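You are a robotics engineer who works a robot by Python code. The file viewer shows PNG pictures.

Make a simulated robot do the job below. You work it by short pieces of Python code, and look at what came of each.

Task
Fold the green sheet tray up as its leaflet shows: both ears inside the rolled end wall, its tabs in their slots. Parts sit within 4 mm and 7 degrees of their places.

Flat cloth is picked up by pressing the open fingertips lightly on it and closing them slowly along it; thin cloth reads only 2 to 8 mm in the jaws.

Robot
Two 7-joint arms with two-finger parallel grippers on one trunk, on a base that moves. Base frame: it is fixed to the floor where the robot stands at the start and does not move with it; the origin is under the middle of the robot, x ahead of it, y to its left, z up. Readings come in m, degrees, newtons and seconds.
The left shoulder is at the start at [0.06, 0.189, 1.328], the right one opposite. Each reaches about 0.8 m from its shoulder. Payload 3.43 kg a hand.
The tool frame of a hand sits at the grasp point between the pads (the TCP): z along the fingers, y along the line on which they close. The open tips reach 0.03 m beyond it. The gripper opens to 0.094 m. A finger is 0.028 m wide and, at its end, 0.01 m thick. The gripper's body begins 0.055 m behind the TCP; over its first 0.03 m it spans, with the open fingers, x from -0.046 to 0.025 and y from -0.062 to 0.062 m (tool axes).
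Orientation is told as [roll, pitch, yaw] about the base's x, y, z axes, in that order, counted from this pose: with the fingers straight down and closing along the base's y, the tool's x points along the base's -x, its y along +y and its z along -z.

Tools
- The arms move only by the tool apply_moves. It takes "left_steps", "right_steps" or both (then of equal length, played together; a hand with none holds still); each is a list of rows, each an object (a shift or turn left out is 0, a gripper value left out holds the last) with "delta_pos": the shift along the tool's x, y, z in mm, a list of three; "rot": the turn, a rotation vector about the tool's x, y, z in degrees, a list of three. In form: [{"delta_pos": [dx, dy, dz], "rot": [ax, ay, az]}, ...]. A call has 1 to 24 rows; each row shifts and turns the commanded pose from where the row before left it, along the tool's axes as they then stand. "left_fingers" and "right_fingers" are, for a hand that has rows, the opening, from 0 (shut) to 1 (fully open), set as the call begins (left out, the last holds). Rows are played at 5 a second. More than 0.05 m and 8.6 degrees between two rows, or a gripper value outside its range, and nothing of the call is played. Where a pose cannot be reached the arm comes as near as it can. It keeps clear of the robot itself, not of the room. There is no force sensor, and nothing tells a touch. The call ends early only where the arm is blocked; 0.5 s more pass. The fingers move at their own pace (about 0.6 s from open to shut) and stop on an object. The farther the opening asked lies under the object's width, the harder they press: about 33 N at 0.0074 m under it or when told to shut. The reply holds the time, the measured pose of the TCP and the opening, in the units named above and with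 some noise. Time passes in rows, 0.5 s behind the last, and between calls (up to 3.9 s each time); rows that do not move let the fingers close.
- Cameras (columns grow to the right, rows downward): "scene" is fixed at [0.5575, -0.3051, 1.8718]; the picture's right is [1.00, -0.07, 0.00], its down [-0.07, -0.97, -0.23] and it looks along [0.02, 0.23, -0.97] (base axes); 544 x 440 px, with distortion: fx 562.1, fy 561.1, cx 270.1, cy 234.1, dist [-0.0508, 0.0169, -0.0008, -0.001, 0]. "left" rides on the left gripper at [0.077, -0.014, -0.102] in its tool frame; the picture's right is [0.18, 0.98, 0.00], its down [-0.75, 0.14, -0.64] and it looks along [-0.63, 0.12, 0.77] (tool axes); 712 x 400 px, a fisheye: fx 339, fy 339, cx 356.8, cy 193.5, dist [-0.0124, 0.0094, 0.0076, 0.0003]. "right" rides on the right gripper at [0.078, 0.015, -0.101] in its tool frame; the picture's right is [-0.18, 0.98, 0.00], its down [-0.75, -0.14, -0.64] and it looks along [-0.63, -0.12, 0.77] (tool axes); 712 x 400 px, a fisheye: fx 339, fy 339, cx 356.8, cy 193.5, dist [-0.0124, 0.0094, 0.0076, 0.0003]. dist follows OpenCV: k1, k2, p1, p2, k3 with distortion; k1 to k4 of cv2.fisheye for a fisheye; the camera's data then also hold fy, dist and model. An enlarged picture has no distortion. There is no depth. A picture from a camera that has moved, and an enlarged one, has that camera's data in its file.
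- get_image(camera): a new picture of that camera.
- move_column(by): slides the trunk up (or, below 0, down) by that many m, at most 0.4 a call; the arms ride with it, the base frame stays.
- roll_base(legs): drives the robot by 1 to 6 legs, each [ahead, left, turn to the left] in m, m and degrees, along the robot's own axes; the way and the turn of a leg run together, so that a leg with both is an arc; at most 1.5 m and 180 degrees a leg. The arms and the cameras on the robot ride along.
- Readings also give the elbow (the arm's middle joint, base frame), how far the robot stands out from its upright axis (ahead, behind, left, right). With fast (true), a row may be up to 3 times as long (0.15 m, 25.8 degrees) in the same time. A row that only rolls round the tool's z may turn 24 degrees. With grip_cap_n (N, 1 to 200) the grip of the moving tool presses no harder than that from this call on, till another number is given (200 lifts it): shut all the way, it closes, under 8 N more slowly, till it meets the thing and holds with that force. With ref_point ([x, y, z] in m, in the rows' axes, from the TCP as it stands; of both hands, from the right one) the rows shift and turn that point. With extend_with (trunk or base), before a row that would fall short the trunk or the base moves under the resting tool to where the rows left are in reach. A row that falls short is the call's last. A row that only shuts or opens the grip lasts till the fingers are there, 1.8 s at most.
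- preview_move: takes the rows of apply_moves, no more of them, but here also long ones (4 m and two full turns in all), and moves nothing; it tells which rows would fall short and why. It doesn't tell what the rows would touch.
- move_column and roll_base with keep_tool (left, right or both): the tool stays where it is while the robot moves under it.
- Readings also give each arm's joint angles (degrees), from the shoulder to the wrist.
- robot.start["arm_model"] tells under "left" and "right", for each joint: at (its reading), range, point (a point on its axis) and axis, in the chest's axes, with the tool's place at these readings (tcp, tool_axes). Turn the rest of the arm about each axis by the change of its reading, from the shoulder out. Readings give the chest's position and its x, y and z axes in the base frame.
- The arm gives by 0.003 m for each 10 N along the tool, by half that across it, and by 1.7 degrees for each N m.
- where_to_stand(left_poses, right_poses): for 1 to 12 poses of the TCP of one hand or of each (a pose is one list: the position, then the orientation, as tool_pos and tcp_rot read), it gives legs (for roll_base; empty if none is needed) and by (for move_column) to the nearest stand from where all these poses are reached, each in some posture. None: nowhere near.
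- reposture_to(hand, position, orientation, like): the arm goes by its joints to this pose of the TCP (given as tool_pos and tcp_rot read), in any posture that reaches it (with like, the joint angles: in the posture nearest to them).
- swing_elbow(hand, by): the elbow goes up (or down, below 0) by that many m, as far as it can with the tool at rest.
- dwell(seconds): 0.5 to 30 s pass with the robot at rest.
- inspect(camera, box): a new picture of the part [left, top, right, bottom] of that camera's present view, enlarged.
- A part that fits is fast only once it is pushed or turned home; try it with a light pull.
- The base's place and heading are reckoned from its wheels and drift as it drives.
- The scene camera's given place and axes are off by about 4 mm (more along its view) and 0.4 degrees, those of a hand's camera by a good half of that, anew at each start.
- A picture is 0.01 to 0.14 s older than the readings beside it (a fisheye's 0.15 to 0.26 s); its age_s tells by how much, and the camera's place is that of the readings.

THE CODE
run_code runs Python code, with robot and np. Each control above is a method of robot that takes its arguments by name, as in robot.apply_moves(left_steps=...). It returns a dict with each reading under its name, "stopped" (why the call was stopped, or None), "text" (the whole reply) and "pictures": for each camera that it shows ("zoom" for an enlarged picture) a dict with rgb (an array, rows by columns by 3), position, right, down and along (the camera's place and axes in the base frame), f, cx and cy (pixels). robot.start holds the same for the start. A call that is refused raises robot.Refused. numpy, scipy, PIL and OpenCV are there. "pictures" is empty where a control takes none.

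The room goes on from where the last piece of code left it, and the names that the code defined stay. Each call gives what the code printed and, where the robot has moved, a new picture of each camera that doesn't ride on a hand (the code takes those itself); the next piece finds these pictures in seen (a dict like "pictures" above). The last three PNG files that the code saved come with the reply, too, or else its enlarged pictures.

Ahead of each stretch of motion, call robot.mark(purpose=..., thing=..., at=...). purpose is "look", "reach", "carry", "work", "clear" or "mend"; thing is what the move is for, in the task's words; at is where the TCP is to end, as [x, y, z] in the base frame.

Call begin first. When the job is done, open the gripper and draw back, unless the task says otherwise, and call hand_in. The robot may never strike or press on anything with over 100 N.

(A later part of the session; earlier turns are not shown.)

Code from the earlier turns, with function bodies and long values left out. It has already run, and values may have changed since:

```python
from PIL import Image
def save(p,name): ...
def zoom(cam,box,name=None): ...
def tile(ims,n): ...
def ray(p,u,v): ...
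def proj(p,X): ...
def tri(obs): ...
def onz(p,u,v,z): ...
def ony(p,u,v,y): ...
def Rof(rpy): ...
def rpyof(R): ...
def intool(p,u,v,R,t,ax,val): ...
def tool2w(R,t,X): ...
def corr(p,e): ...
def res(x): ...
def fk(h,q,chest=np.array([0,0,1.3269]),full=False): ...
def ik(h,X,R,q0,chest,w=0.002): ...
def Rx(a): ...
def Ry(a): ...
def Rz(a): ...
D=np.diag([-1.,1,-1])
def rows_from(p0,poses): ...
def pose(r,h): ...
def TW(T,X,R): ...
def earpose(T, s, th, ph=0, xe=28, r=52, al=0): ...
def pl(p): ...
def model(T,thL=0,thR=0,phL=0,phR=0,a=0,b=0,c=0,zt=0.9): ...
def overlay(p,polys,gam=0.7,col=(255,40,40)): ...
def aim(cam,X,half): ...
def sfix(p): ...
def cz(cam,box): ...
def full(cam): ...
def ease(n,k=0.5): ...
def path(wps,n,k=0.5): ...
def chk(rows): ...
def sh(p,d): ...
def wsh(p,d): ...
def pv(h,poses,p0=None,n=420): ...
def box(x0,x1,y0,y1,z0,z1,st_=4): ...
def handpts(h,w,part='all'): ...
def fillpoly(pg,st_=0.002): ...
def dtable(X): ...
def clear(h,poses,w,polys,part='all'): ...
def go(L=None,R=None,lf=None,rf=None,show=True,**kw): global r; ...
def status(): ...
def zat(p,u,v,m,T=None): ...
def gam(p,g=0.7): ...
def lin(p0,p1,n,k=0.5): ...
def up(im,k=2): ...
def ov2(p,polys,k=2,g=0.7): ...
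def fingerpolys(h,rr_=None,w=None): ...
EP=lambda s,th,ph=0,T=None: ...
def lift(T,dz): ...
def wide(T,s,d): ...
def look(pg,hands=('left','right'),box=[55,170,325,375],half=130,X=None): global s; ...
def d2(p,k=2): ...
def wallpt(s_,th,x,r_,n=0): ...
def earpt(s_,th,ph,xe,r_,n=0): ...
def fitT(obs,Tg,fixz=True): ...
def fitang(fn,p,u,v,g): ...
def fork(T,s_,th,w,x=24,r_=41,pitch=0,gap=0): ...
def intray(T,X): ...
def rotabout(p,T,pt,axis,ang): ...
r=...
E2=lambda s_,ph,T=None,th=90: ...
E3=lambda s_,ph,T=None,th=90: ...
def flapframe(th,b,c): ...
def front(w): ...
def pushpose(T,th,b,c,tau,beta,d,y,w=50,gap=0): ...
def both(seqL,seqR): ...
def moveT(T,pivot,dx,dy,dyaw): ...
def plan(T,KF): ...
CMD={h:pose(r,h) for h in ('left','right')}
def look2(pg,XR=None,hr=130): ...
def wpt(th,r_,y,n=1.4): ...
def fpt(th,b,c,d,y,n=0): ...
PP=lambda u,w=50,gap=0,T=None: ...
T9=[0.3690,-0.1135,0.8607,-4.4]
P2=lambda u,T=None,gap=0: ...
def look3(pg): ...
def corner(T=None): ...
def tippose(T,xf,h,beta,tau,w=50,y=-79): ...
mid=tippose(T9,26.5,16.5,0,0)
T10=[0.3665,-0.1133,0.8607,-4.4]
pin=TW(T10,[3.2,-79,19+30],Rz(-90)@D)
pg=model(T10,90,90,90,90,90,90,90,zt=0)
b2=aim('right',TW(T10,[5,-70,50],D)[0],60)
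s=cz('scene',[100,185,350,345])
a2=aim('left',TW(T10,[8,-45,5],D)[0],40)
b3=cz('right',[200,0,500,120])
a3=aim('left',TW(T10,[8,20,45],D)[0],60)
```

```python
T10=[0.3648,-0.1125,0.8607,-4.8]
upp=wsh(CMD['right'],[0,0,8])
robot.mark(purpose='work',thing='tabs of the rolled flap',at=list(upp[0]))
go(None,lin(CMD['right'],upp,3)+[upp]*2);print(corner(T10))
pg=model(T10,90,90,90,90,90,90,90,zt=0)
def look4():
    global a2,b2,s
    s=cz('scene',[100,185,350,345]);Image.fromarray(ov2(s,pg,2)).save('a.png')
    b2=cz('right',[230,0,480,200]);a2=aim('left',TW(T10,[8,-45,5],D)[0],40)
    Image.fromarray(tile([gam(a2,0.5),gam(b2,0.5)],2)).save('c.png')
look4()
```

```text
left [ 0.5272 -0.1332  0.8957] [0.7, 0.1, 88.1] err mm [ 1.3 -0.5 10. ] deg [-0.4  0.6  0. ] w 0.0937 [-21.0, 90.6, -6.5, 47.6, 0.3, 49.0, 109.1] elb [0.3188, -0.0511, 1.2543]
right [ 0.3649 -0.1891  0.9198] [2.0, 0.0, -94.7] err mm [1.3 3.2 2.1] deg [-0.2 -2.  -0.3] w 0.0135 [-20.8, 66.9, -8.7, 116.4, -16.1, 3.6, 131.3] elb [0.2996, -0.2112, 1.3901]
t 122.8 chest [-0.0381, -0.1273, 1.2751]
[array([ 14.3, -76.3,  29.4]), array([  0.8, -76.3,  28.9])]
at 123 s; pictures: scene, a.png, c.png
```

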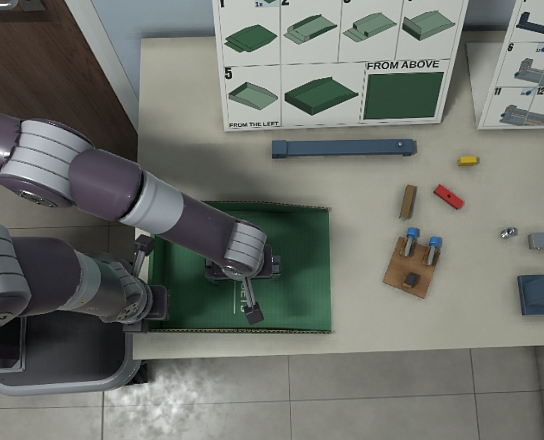

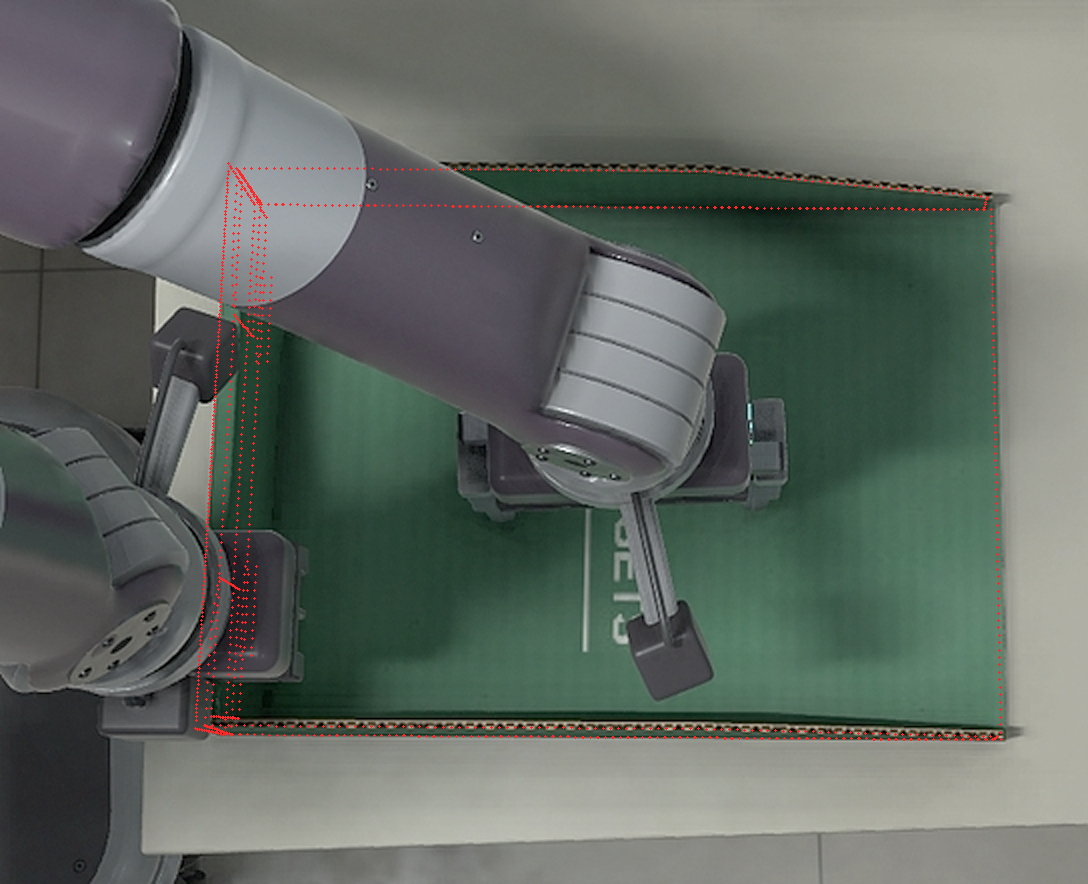

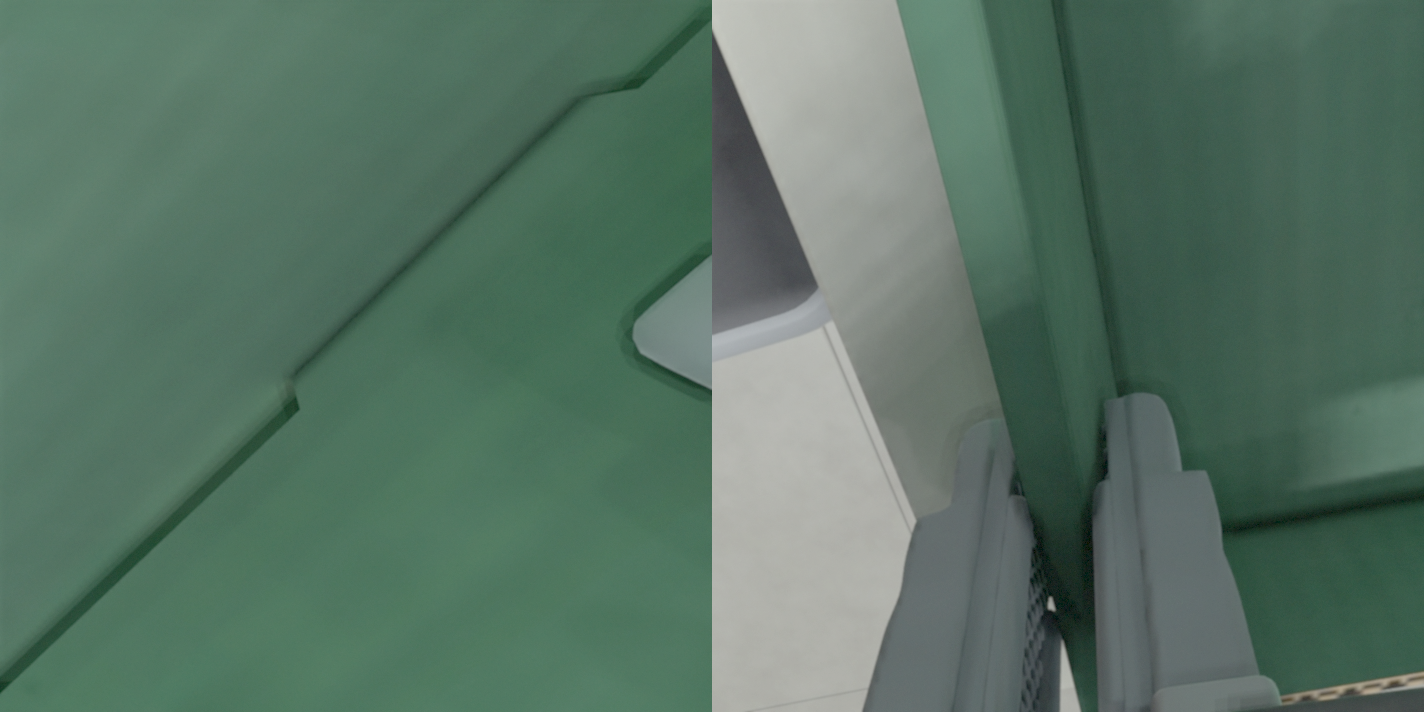

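```python
print('tab corner',intray(T10,onz(a2,293,376,0.8607+0.005)))
seq=[rotabout(CMD['right'],T10,[3,-79,58],[0,1,0],t) for t in (2,4.5,7,7,7)]
print([intray(T10,p[0]+p[1][:,2]*0.03) for p in seq[:3]])
robot.mark(purpose='work',thing='tabs of the rolled flap',at=list(seq[-1][0]))
go(None,seq);print(corner(T10))
look4()
```

```text
tab corner [ 10.5 -45.8   5. ]
[array([  4.4, -79.6,  26.9]), array([  3.1, -79.6,  26.9]), array([  1.7, -79.6,  26.9])]
left [ 0.5273 -0.1341  0.8923] [0.5, 0.0, 88.3] err mm [ 1.4 -1.4  6.6] deg [-0.3  0.4  0.2] w 0.0937 [-21.1, 90.3, -6.2, 48.2, 0.2, 48.2, 109.3] elb [0.3168, -0.0527, 1.2547]
right [ 0.3635 -0.1899  0.9194] [-4.8, 0.0, -94.5] err mm [0.  2.4 2. ] deg [-0.2 -2.2 -0.1] w 0.0127 [-19.1, 69.1, -10.5, 112.0, 8.0, 13.9, 105.8] elb [0.3076, -0.2153, 1.386]
t 123.9 chest [-0.0384, -0.1268, 1.2751]
[array([  9. , -77.2,  28.3]), array([ -3.7, -77.3,  29.3])]
at 124 s; pictures: scene, a.png, c.png
```

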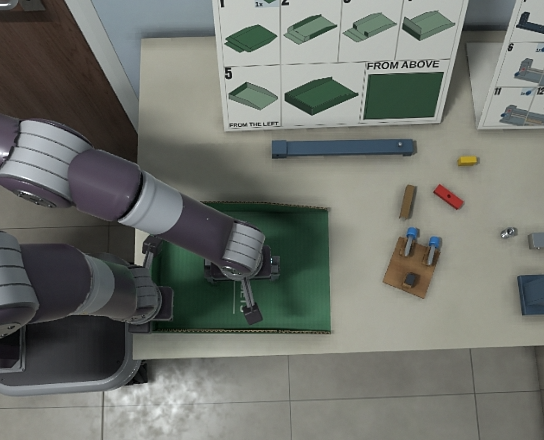

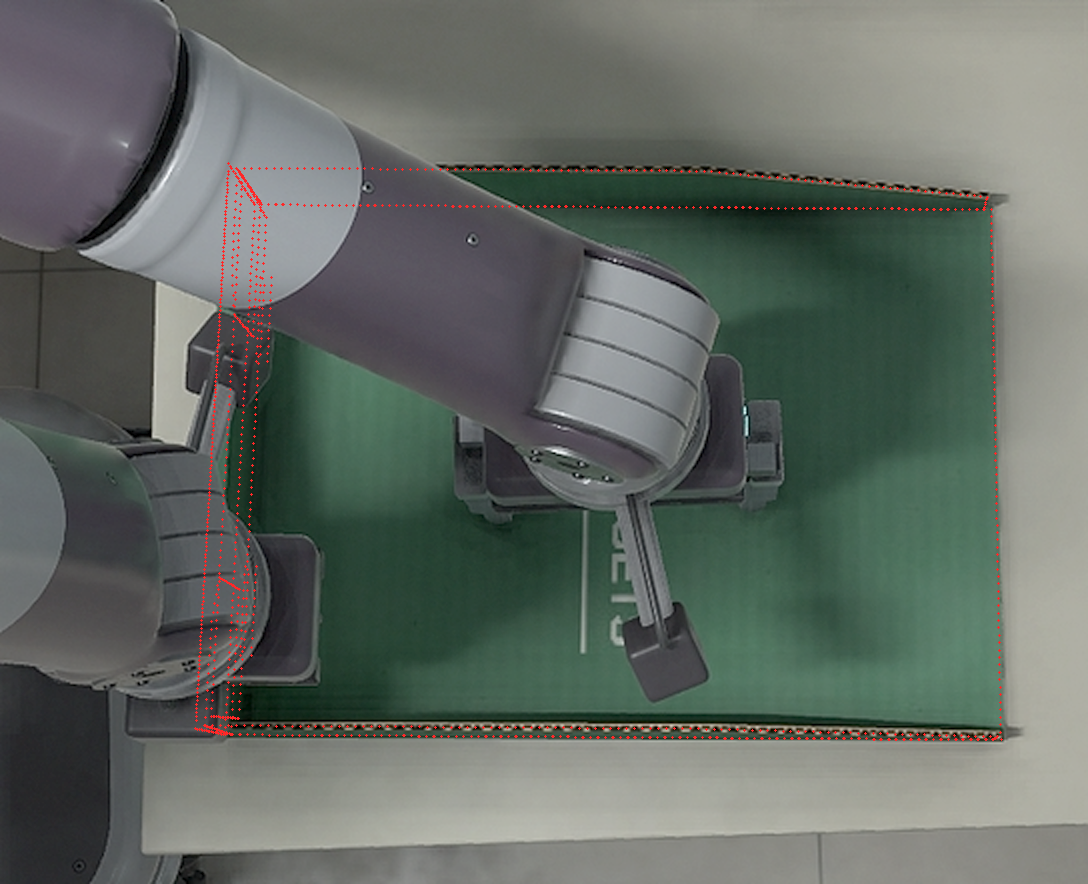

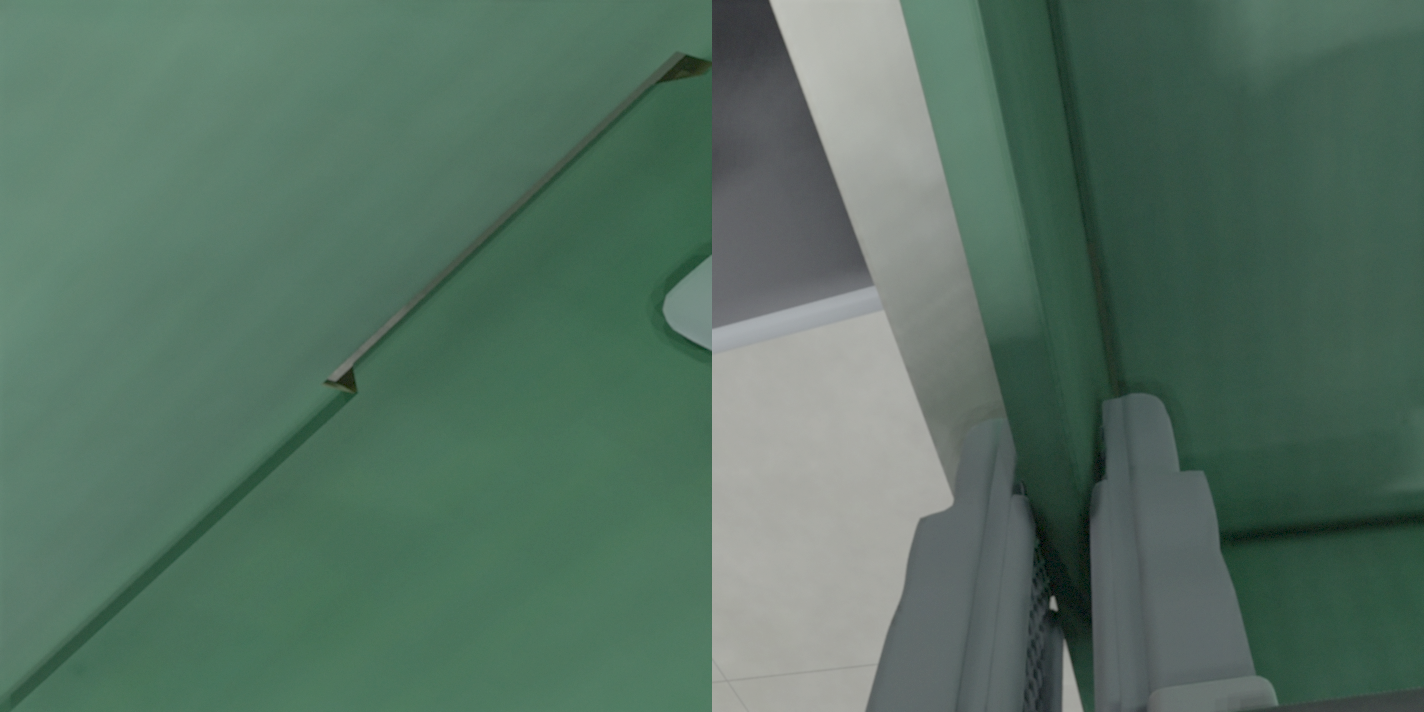

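```python
p1=wsh(rotabout(CMD['right'],T10,[3,-79,45],[0,1,0],2),[0,0,-8])
robot.mark(purpose='work',thing='tabs of the rolled flap',at=list(p1[0]))
go(None,lin(CMD['right'],p1,3)+[p1]);print(corner(T10))
look4()
a4=aim('left',TW(T10,[8,-46,2],D)[0],14);a5=aim('left',TW(T10,[8,-78,2],D)[0],14)
Image.fromarray(tile([gam(a4,0.5),gam(a5,0.5)],2)).save('b.png')
```

```text
left [ 0.5271 -0.1332  0.8931] [0.0, 0.0, 88.3] err mm [ 1.2 -0.5  7.4] deg [-0.3 -0.1  0.2] w 0.0937 [-21.1, 90.5, -6.1, 48.2, 0.0, 47.5, 109.4] elb [0.3172, -0.055, 1.2534]
right [ 0.3635 -0.1905  0.9168] [-6.2, 0.1, -94.5] err mm [-0.4  1.8  7.5] deg [-0.2 -2.8 -0.1] w 0.0132 [-18.7, 70.1, -10.6, 110.4, 9.3, 15.8, 104.1] elb [0.3039, -0.2168, 1.3779]
t 124.9 chest [-0.0397, -0.1261, 1.2754]
[array([  8.6, -77.8,  25.6]), array([ -4.6, -77.8,  27. ])]
at 125 s; pictures: scene, a.png, c.png, b.png
```

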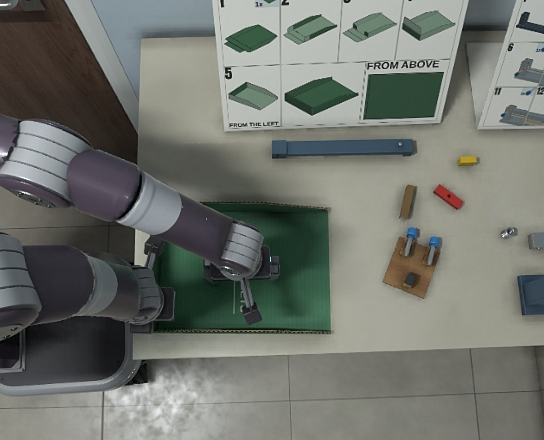

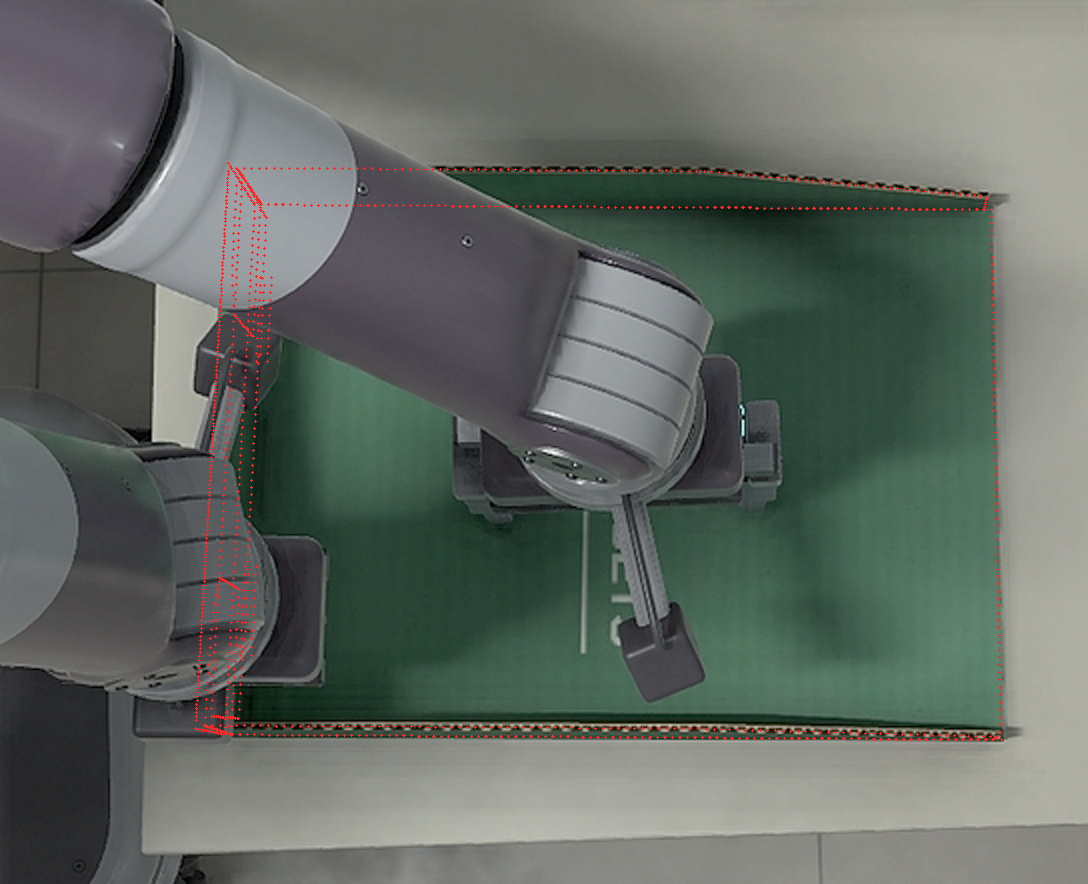

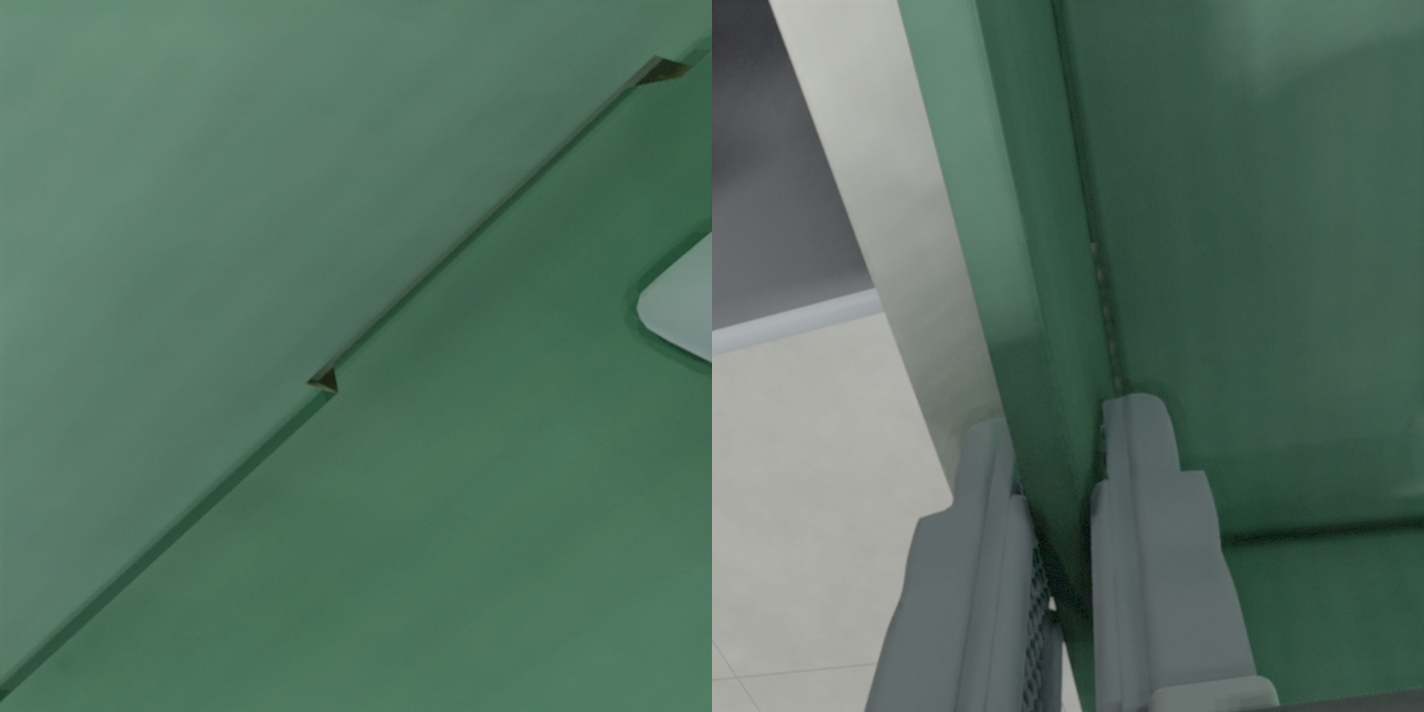

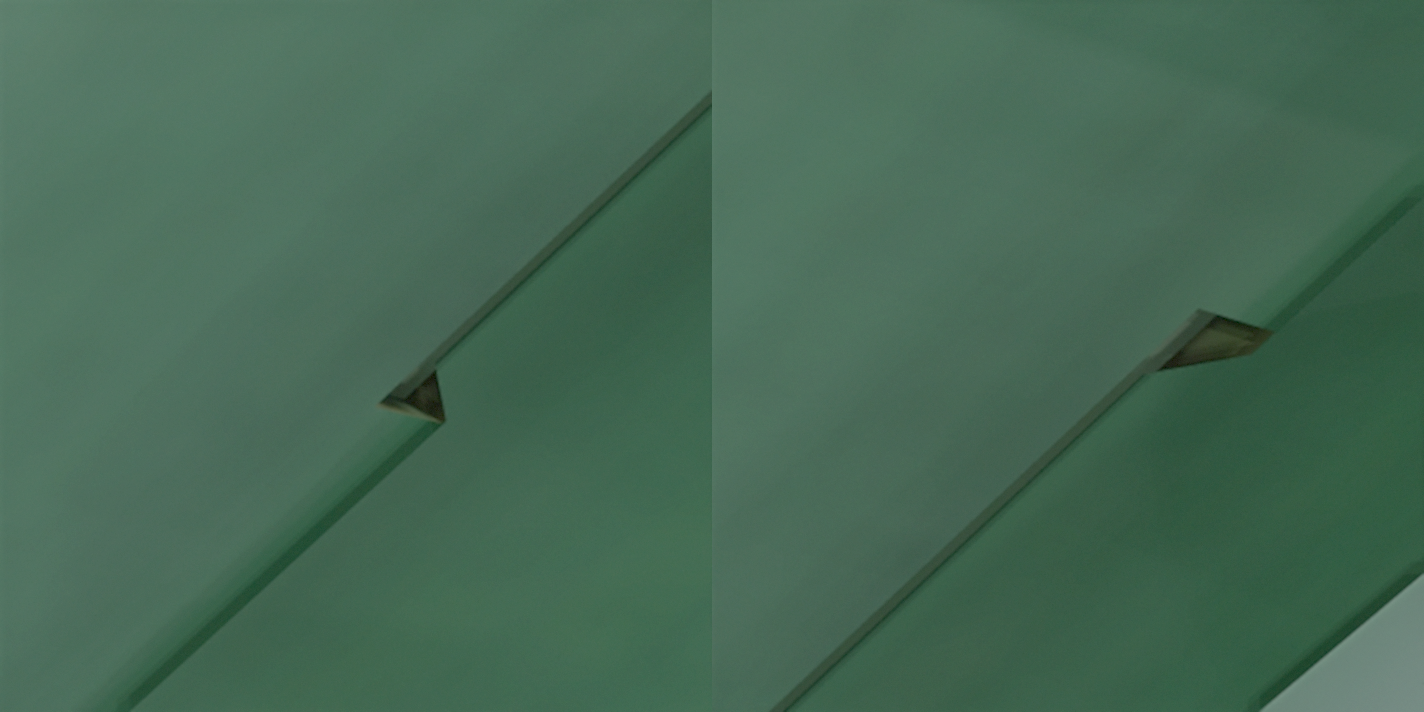

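```python
p1=TW(T10,[3.5,-78,52],Rz(-90)@D)
robot.mark(purpose='work',thing='tabs of the rolled flap',at=list(p1[0]))
go(None,[CMD['right']]+lin(CMD['right'],p1,3),rf=26/94);print(corner(T10))
look4()
a4=aim('left',TW(T10,[8,-46,2],D)[0],14);a5=aim('left',TW(T10,[8,-78,2],D)[0],14)
Image.fromarray(tile([gam(a4,0.5),gam(a5,0.5)],2)).save('b.png')
```

```text
left [ 0.5271 -0.1332  0.8931] [0.0, -0.1, 88.3] err mm [ 1.2 -0.5  7.4] deg [-0.2 -0.1  0.2] w 0.0937 [-21.1, 90.3, -6.1, 48.3, -0.1, 47.4, 109.5] elb [0.3172, -0.0557, 1.2545]
right [ 0.3593 -0.1885  0.9177] [1.2, -0.1, -94.5] err mm [-2.5  2.   5. ] deg [-0.2 -1.2  0.3] w 0.0264 [-20.9, 67.2, -8.4, 116.0, -8.3, 4.3, 123.7] elb [0.2997, -0.2118, 1.3901]
t 126.5 chest [-0.0394, -0.1264, 1.2753]
[array([ 14.7, -76.2,  27.3]), array([-11.7, -76.3,  26.7])]
at 127 s; pictures: scene, a.png, c.png, b.png
```

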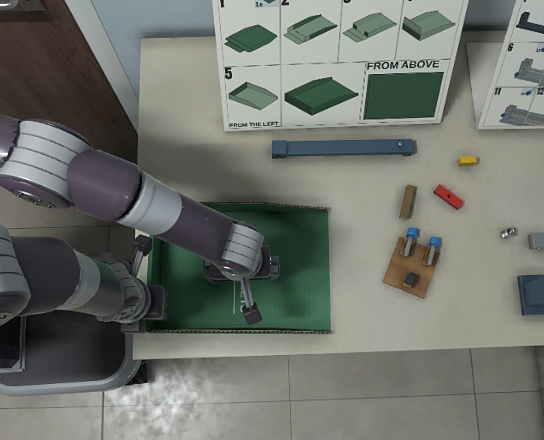

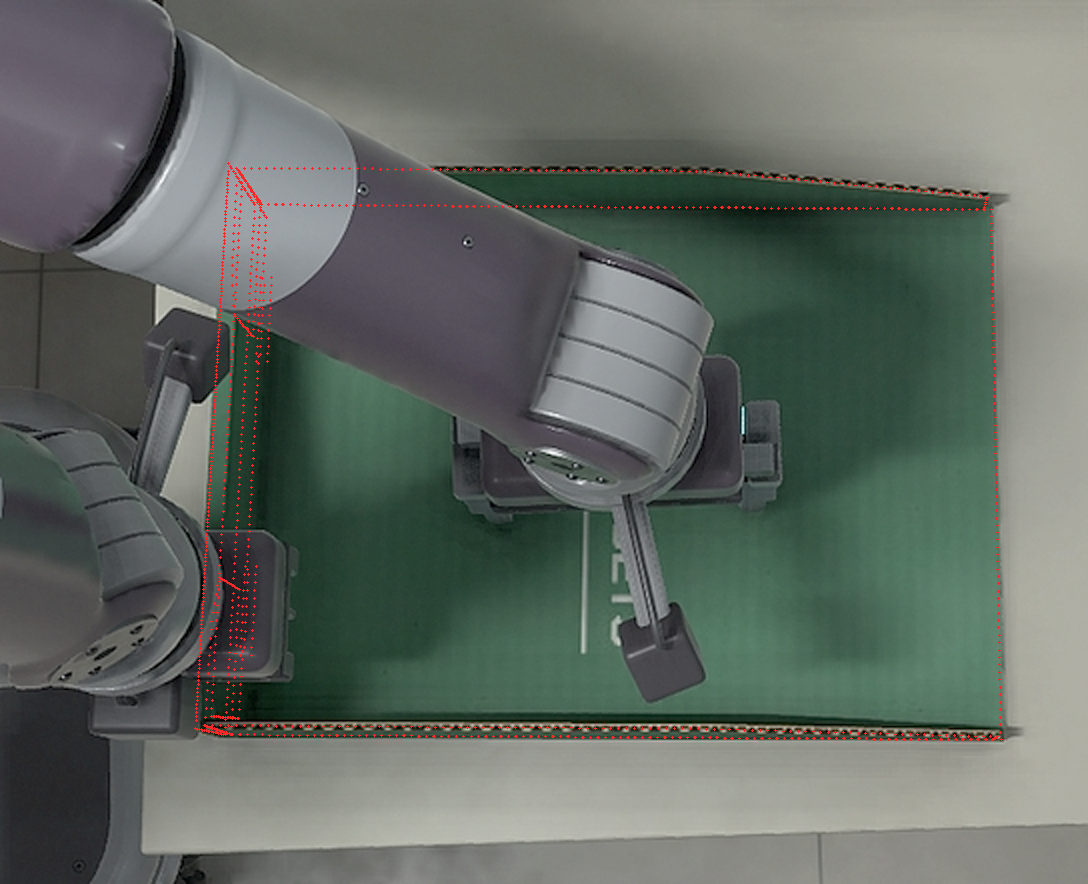

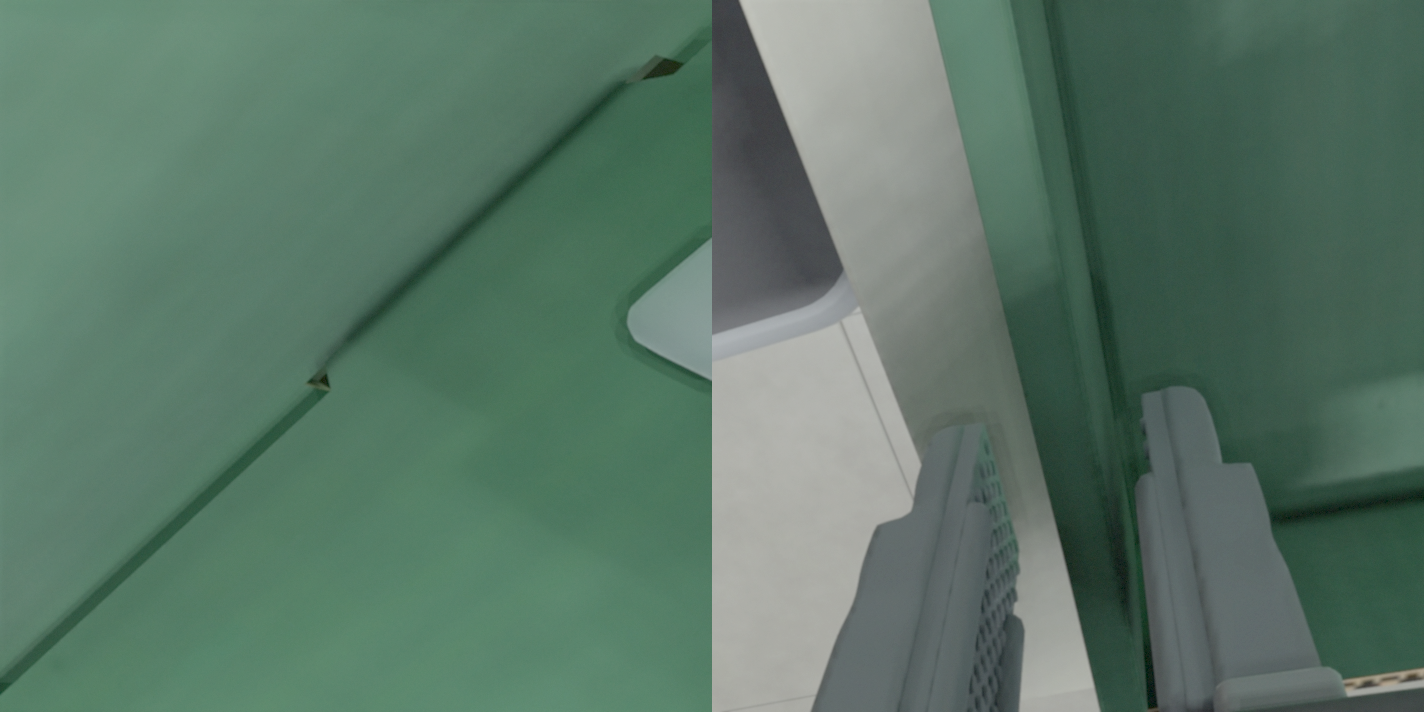

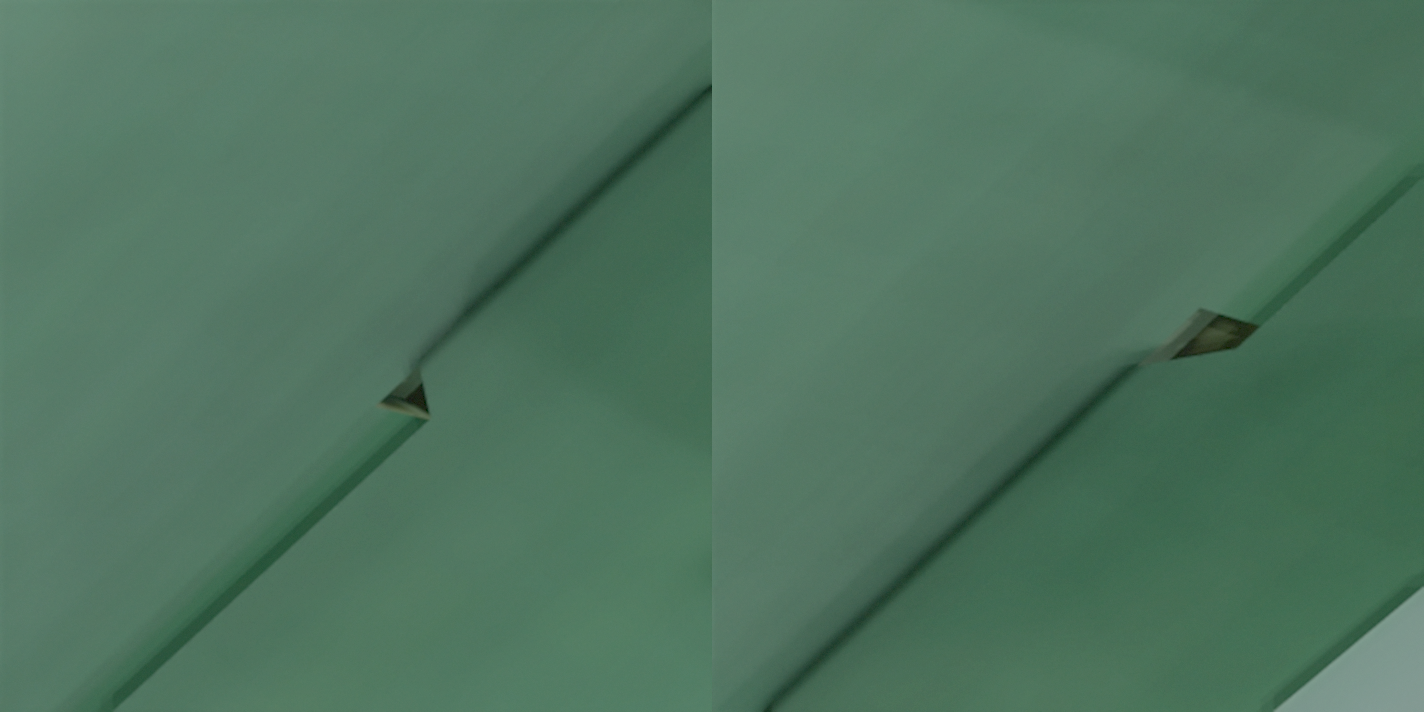

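```python
print(CMD)
print(r['text'])
look4()
```

```text
{'left': (array([ 0.5259, -0.1327,  0.8857]), array([[-0.0332, -0.9994, -0.0016],
       [-0.9994,  0.0331,  0.0053],
       [-0.0052,  0.0017, -1.    ]])), 'right': (array([ 0.3618, -0.1905,  0.9127]), array([[ 0.0837,  0.9965,  0.    ],
       [ 0.9965, -0.0837,  0.    ],
       [ 0.    ,  0.    , -1.    ]]))}
time: 126.5
left_tool_pos: [0.5271, -0.1332, 0.8931]
left_tcp_rot: [0.0, -0.1, 88.3]
left_gripper_width: 0.0937
left_joint angles: [-21.1, 90.3, -6.1, 48.3, -0.1, 47.4, 109.5]
left_elbow: [0.3172, -0.0557, 1.2545]
right_tool_pos: [0.3593, -0.1885, 0.9177]
right_tcp_rot: [1.2, -0.1, -94.5]
right_gripper_width: 0.0264
right_joint angles: [-20.9, 67.2, -8.4, 116.0, -8.3, 4.3, 123.7]
right_elbow: [0.2997, -0.2118, 1.3901]
right joints allow a turn about the tool's z of: [50.0, -300.0]
trunk travel left (down, up): [-0.847, 0.143]
robot x, y, heading: [-0.0407, -0.1268, -0.4]
stands out: [0.629, 0.255, 0.273, 0.274]
chest position: [-0.0394, -0.1264, 1.2753]
chest axes: [[1.0, -0.0004, -0.0005], [0.0004, 1.0, 0.0004], [0.0005, -0.0004, 1.0]]
at 127 s; pictures: a.png, c.png
```

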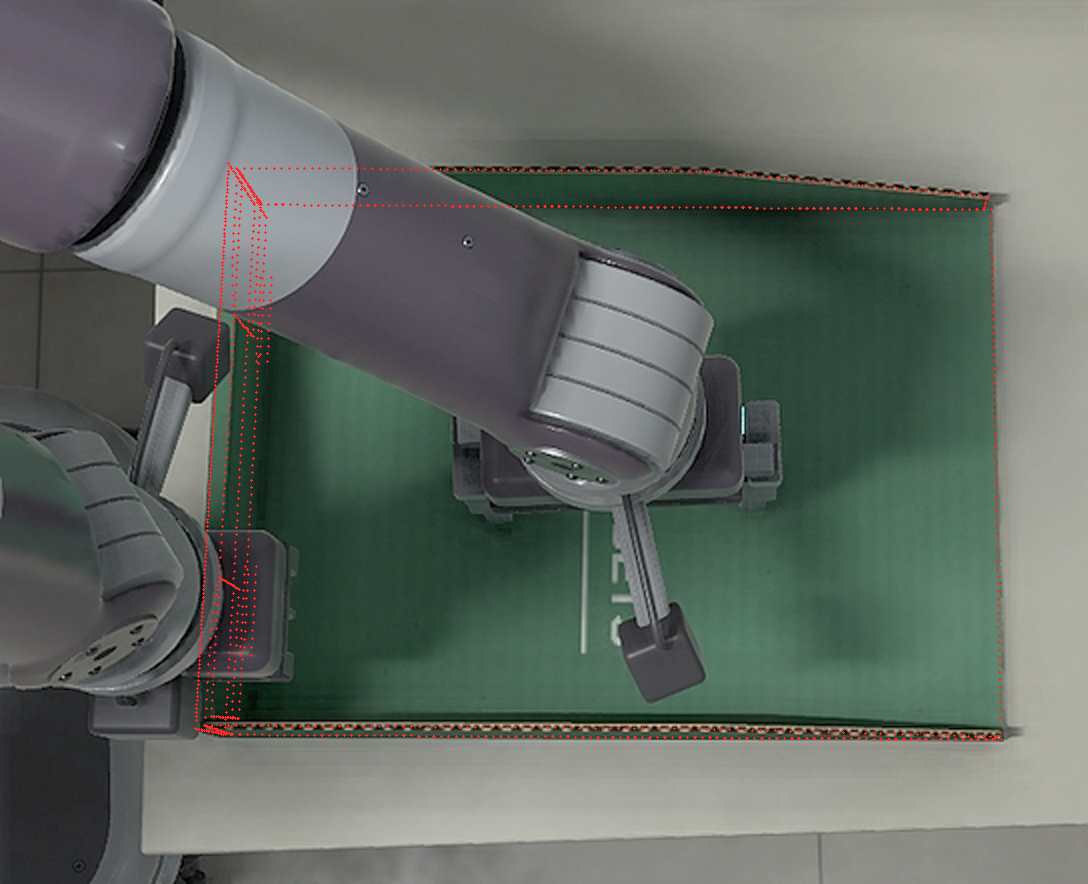

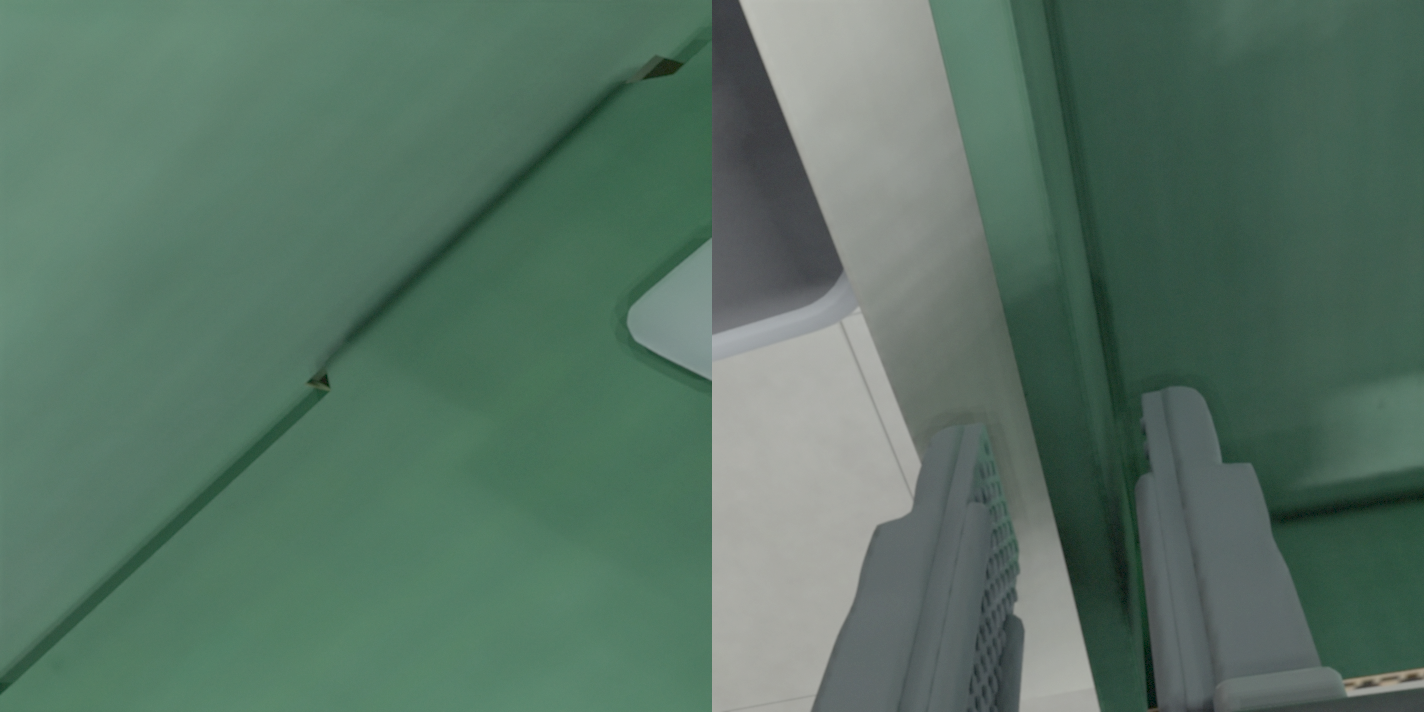

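```python
Rr=Rz(-90)@D
base0=aim('left',TW(T10,[8,-46,2],D)[0],14)
base1=aim('left',TW(T10,[8,-79,2],D)[0],14)
Image.fromarray(tile([gam(base0,0.5),gam(base1,0.5)],2)).save('c.png')
seq=path([CMD['right'],TW(T10,[3.5,-76,80],Rr),TW(T10,[6,-72,94],Rr),TW(T10,[22,-64,94],Rr)],8)
for p in seq: print(intray(T10,p[0]))
print(robot.preview_move(right_steps=rows_from(CMD['right'],seq))['text'])
seq2=seq+lin(seq[-1],TW(T10,[22,-64,80],Rr),4)
print(robot.preview_move(right_steps=rows_from(CMD['right'],seq2))['text'])
```

```text
[  3.5 -77.9  57.2]
[  3.5 -77.5  64.5]
[  3.5 -76.8  73.1]
[  3.6 -75.6  82.5]
[  5.2 -73.   92.9]
[  8.9 -70.   94. ]
[ 15.8 -66.7  94. ]
[ 22. -64.  94.]
every row is in reach
every row is in reach
at 127 s; pictures: scene, c.png
```

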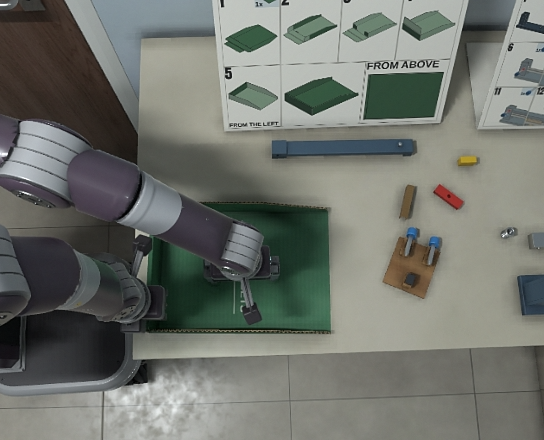

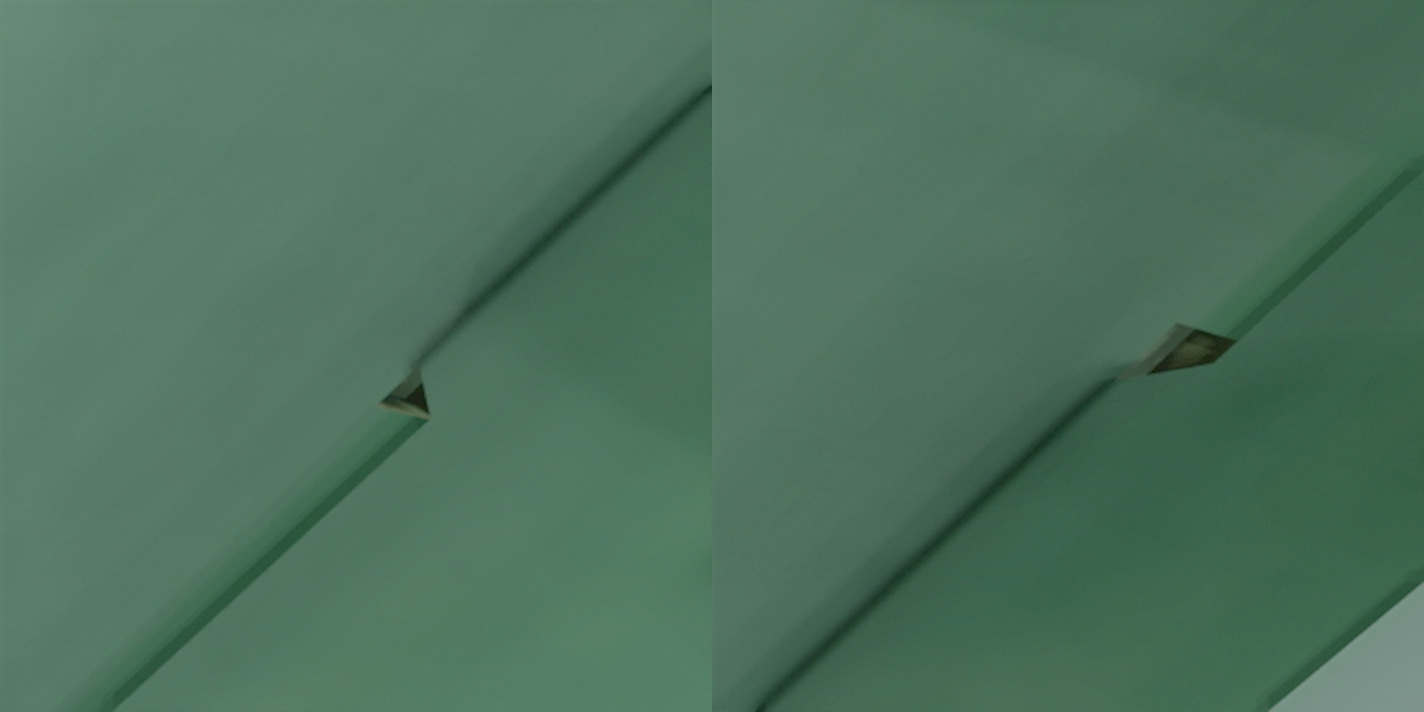

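```python
seq=path([CMD['right'],TW(T10,[3.5,-76,80],Rr),TW(T10,[7,-72,94],Rr),TW(T10,[27,-64,94],Rr)],9)
robot.mark(purpose='reach',thing='top of the rolled end wall',at=[float(v) for v in seq[-1][0]])
go(R=seq,rf=0.38)
print(intray(T10,pose(r,'right')[0]))
h0=aim('left',TW(T10,[8,-46,2],D)[0],14)
h1=aim('left',TW(T10,[8,-79,2],D)[0],14)
Image.fromarray(tile([gam(h0,0.5),gam(h1,0.5)],2)).save('b.png')
b2=cz('right',[200,0,520,260]);a2=aim('left',TW(T10,[4,-62,50],D)[0],50)
Image.fromarray(tile([gam(a2,0.5),gam(b2,0.5)],2)).save('c.png')
```

```text
left [ 0.5272 -0.1332  0.8931] [0.0, -0.1, 88.3] err mm [ 1.3 -0.5  7.4] deg [-0.2 -0.1  0.2] w 0.0937 [-21.1, 90.3, -6.1, 48.3, -0.1, 47.4, 109.5] elb [0.3172, -0.0557, 1.2545]
right [ 0.3836 -0.178   0.9598] [1.2, -0.1, -94.5] err mm [-2.7  0.5  5.1] deg [-0.2 -1.2  0.3] w 0.0351 [-21.2, 62.5, -10.6, 114.2, -2.7, 13.0, 118.3] elb [0.2873, -0.2129, 1.4192]
t 128.9 chest [-0.0394, -0.1263, 1.2753]
[ 24.2 -63.7  99.1]
at 129 s; pictures: scene, b.png, c.png
```

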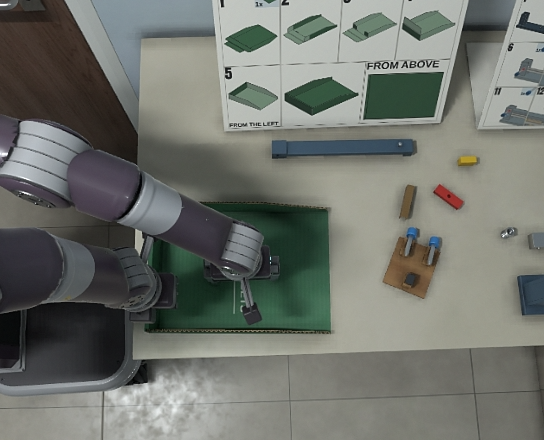

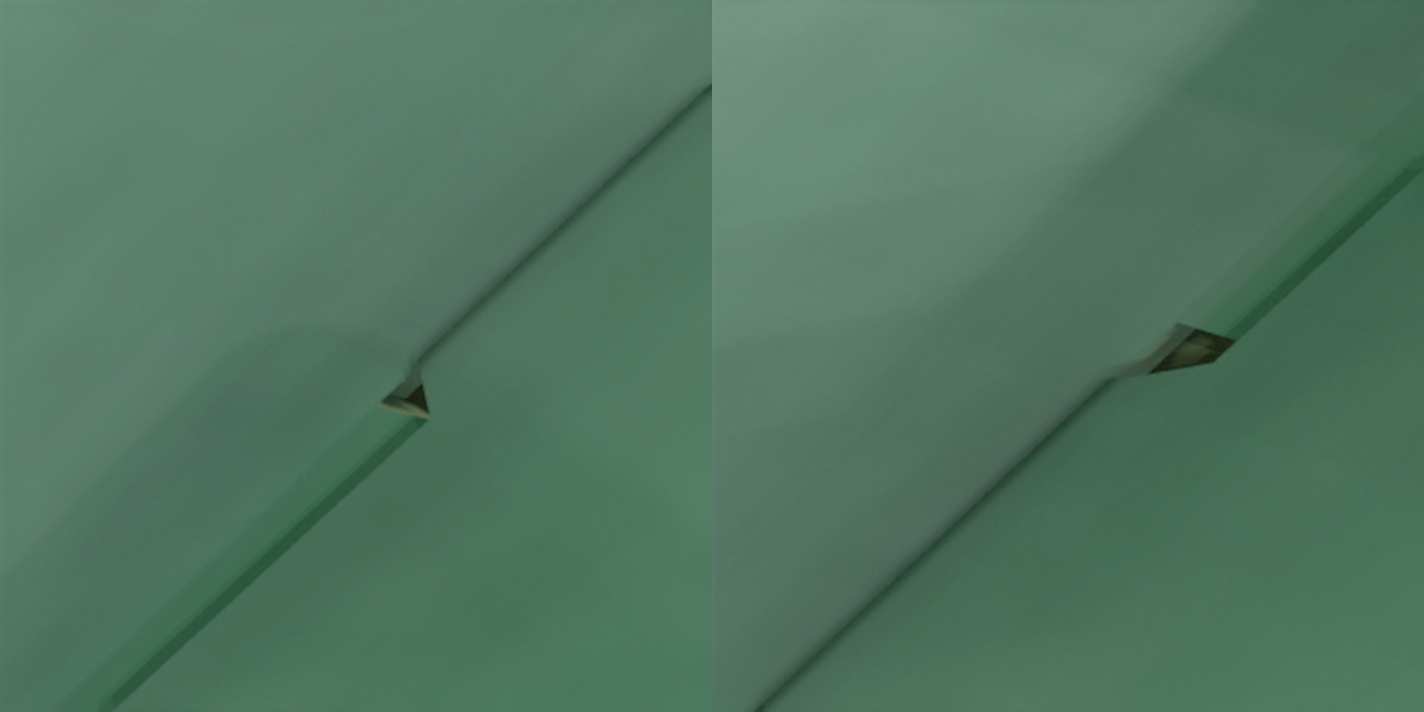

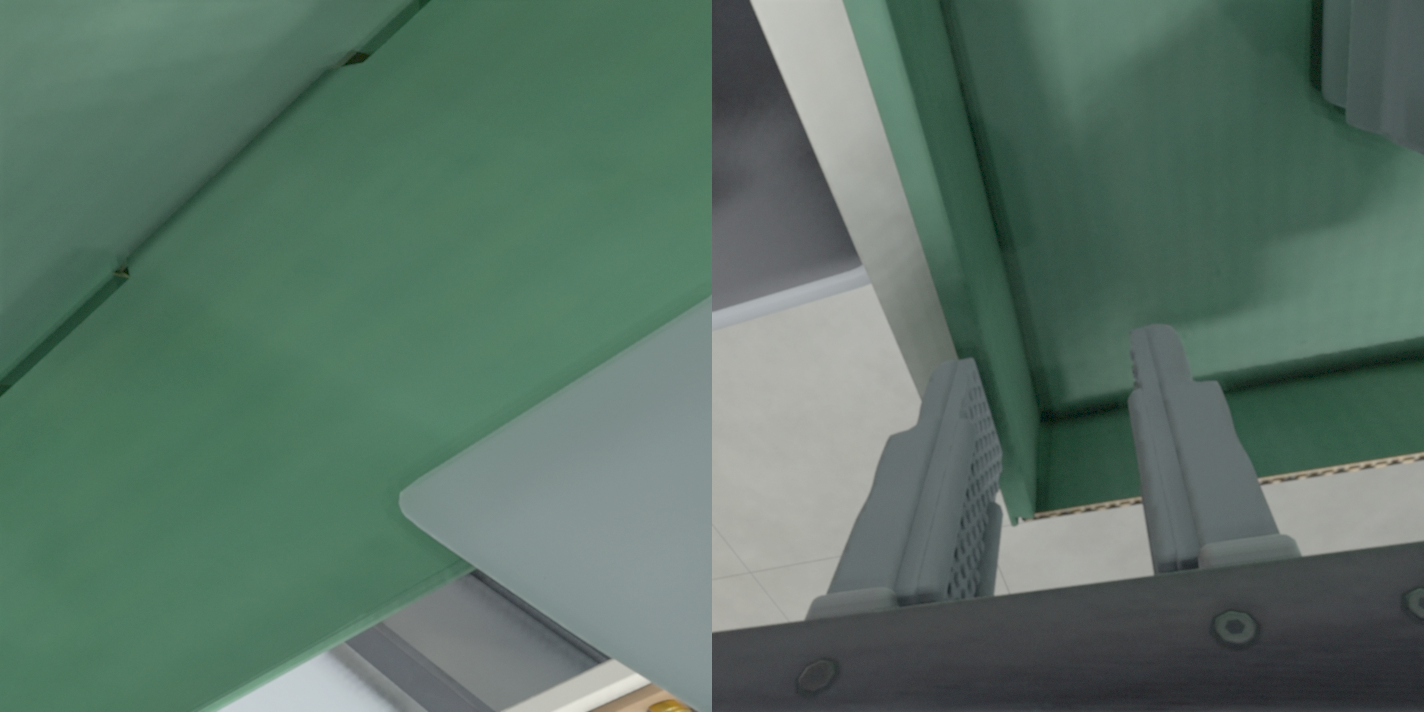

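```python
z=cz('right',[240,60,400,220])
def W(p): return TW(T10,p,D)[0]
im=gam(z,0.5).copy()
import cv2
for x,zz,c in ((-1.4,57,(255,0,0)),(7.2,57,(255,255,0)),(7.2,1.4,(0,255,255))):
    for y in np.arange(-110,110,3):
        u,v=proj(z,W([x,y,zz]))[0]
        cv2.circle(im,(int(u),int(v)),1,c,-1)
z2=aim('right',W([7,62,10]),45)
Image.fromarray(tile([im,gam(z2,0.5)],2)).save('c.png')
Image.fromarray(gam(full('right'),0.6)).save('b.png')
```

```text
at 129 s; pictures: c.png, b.png
```

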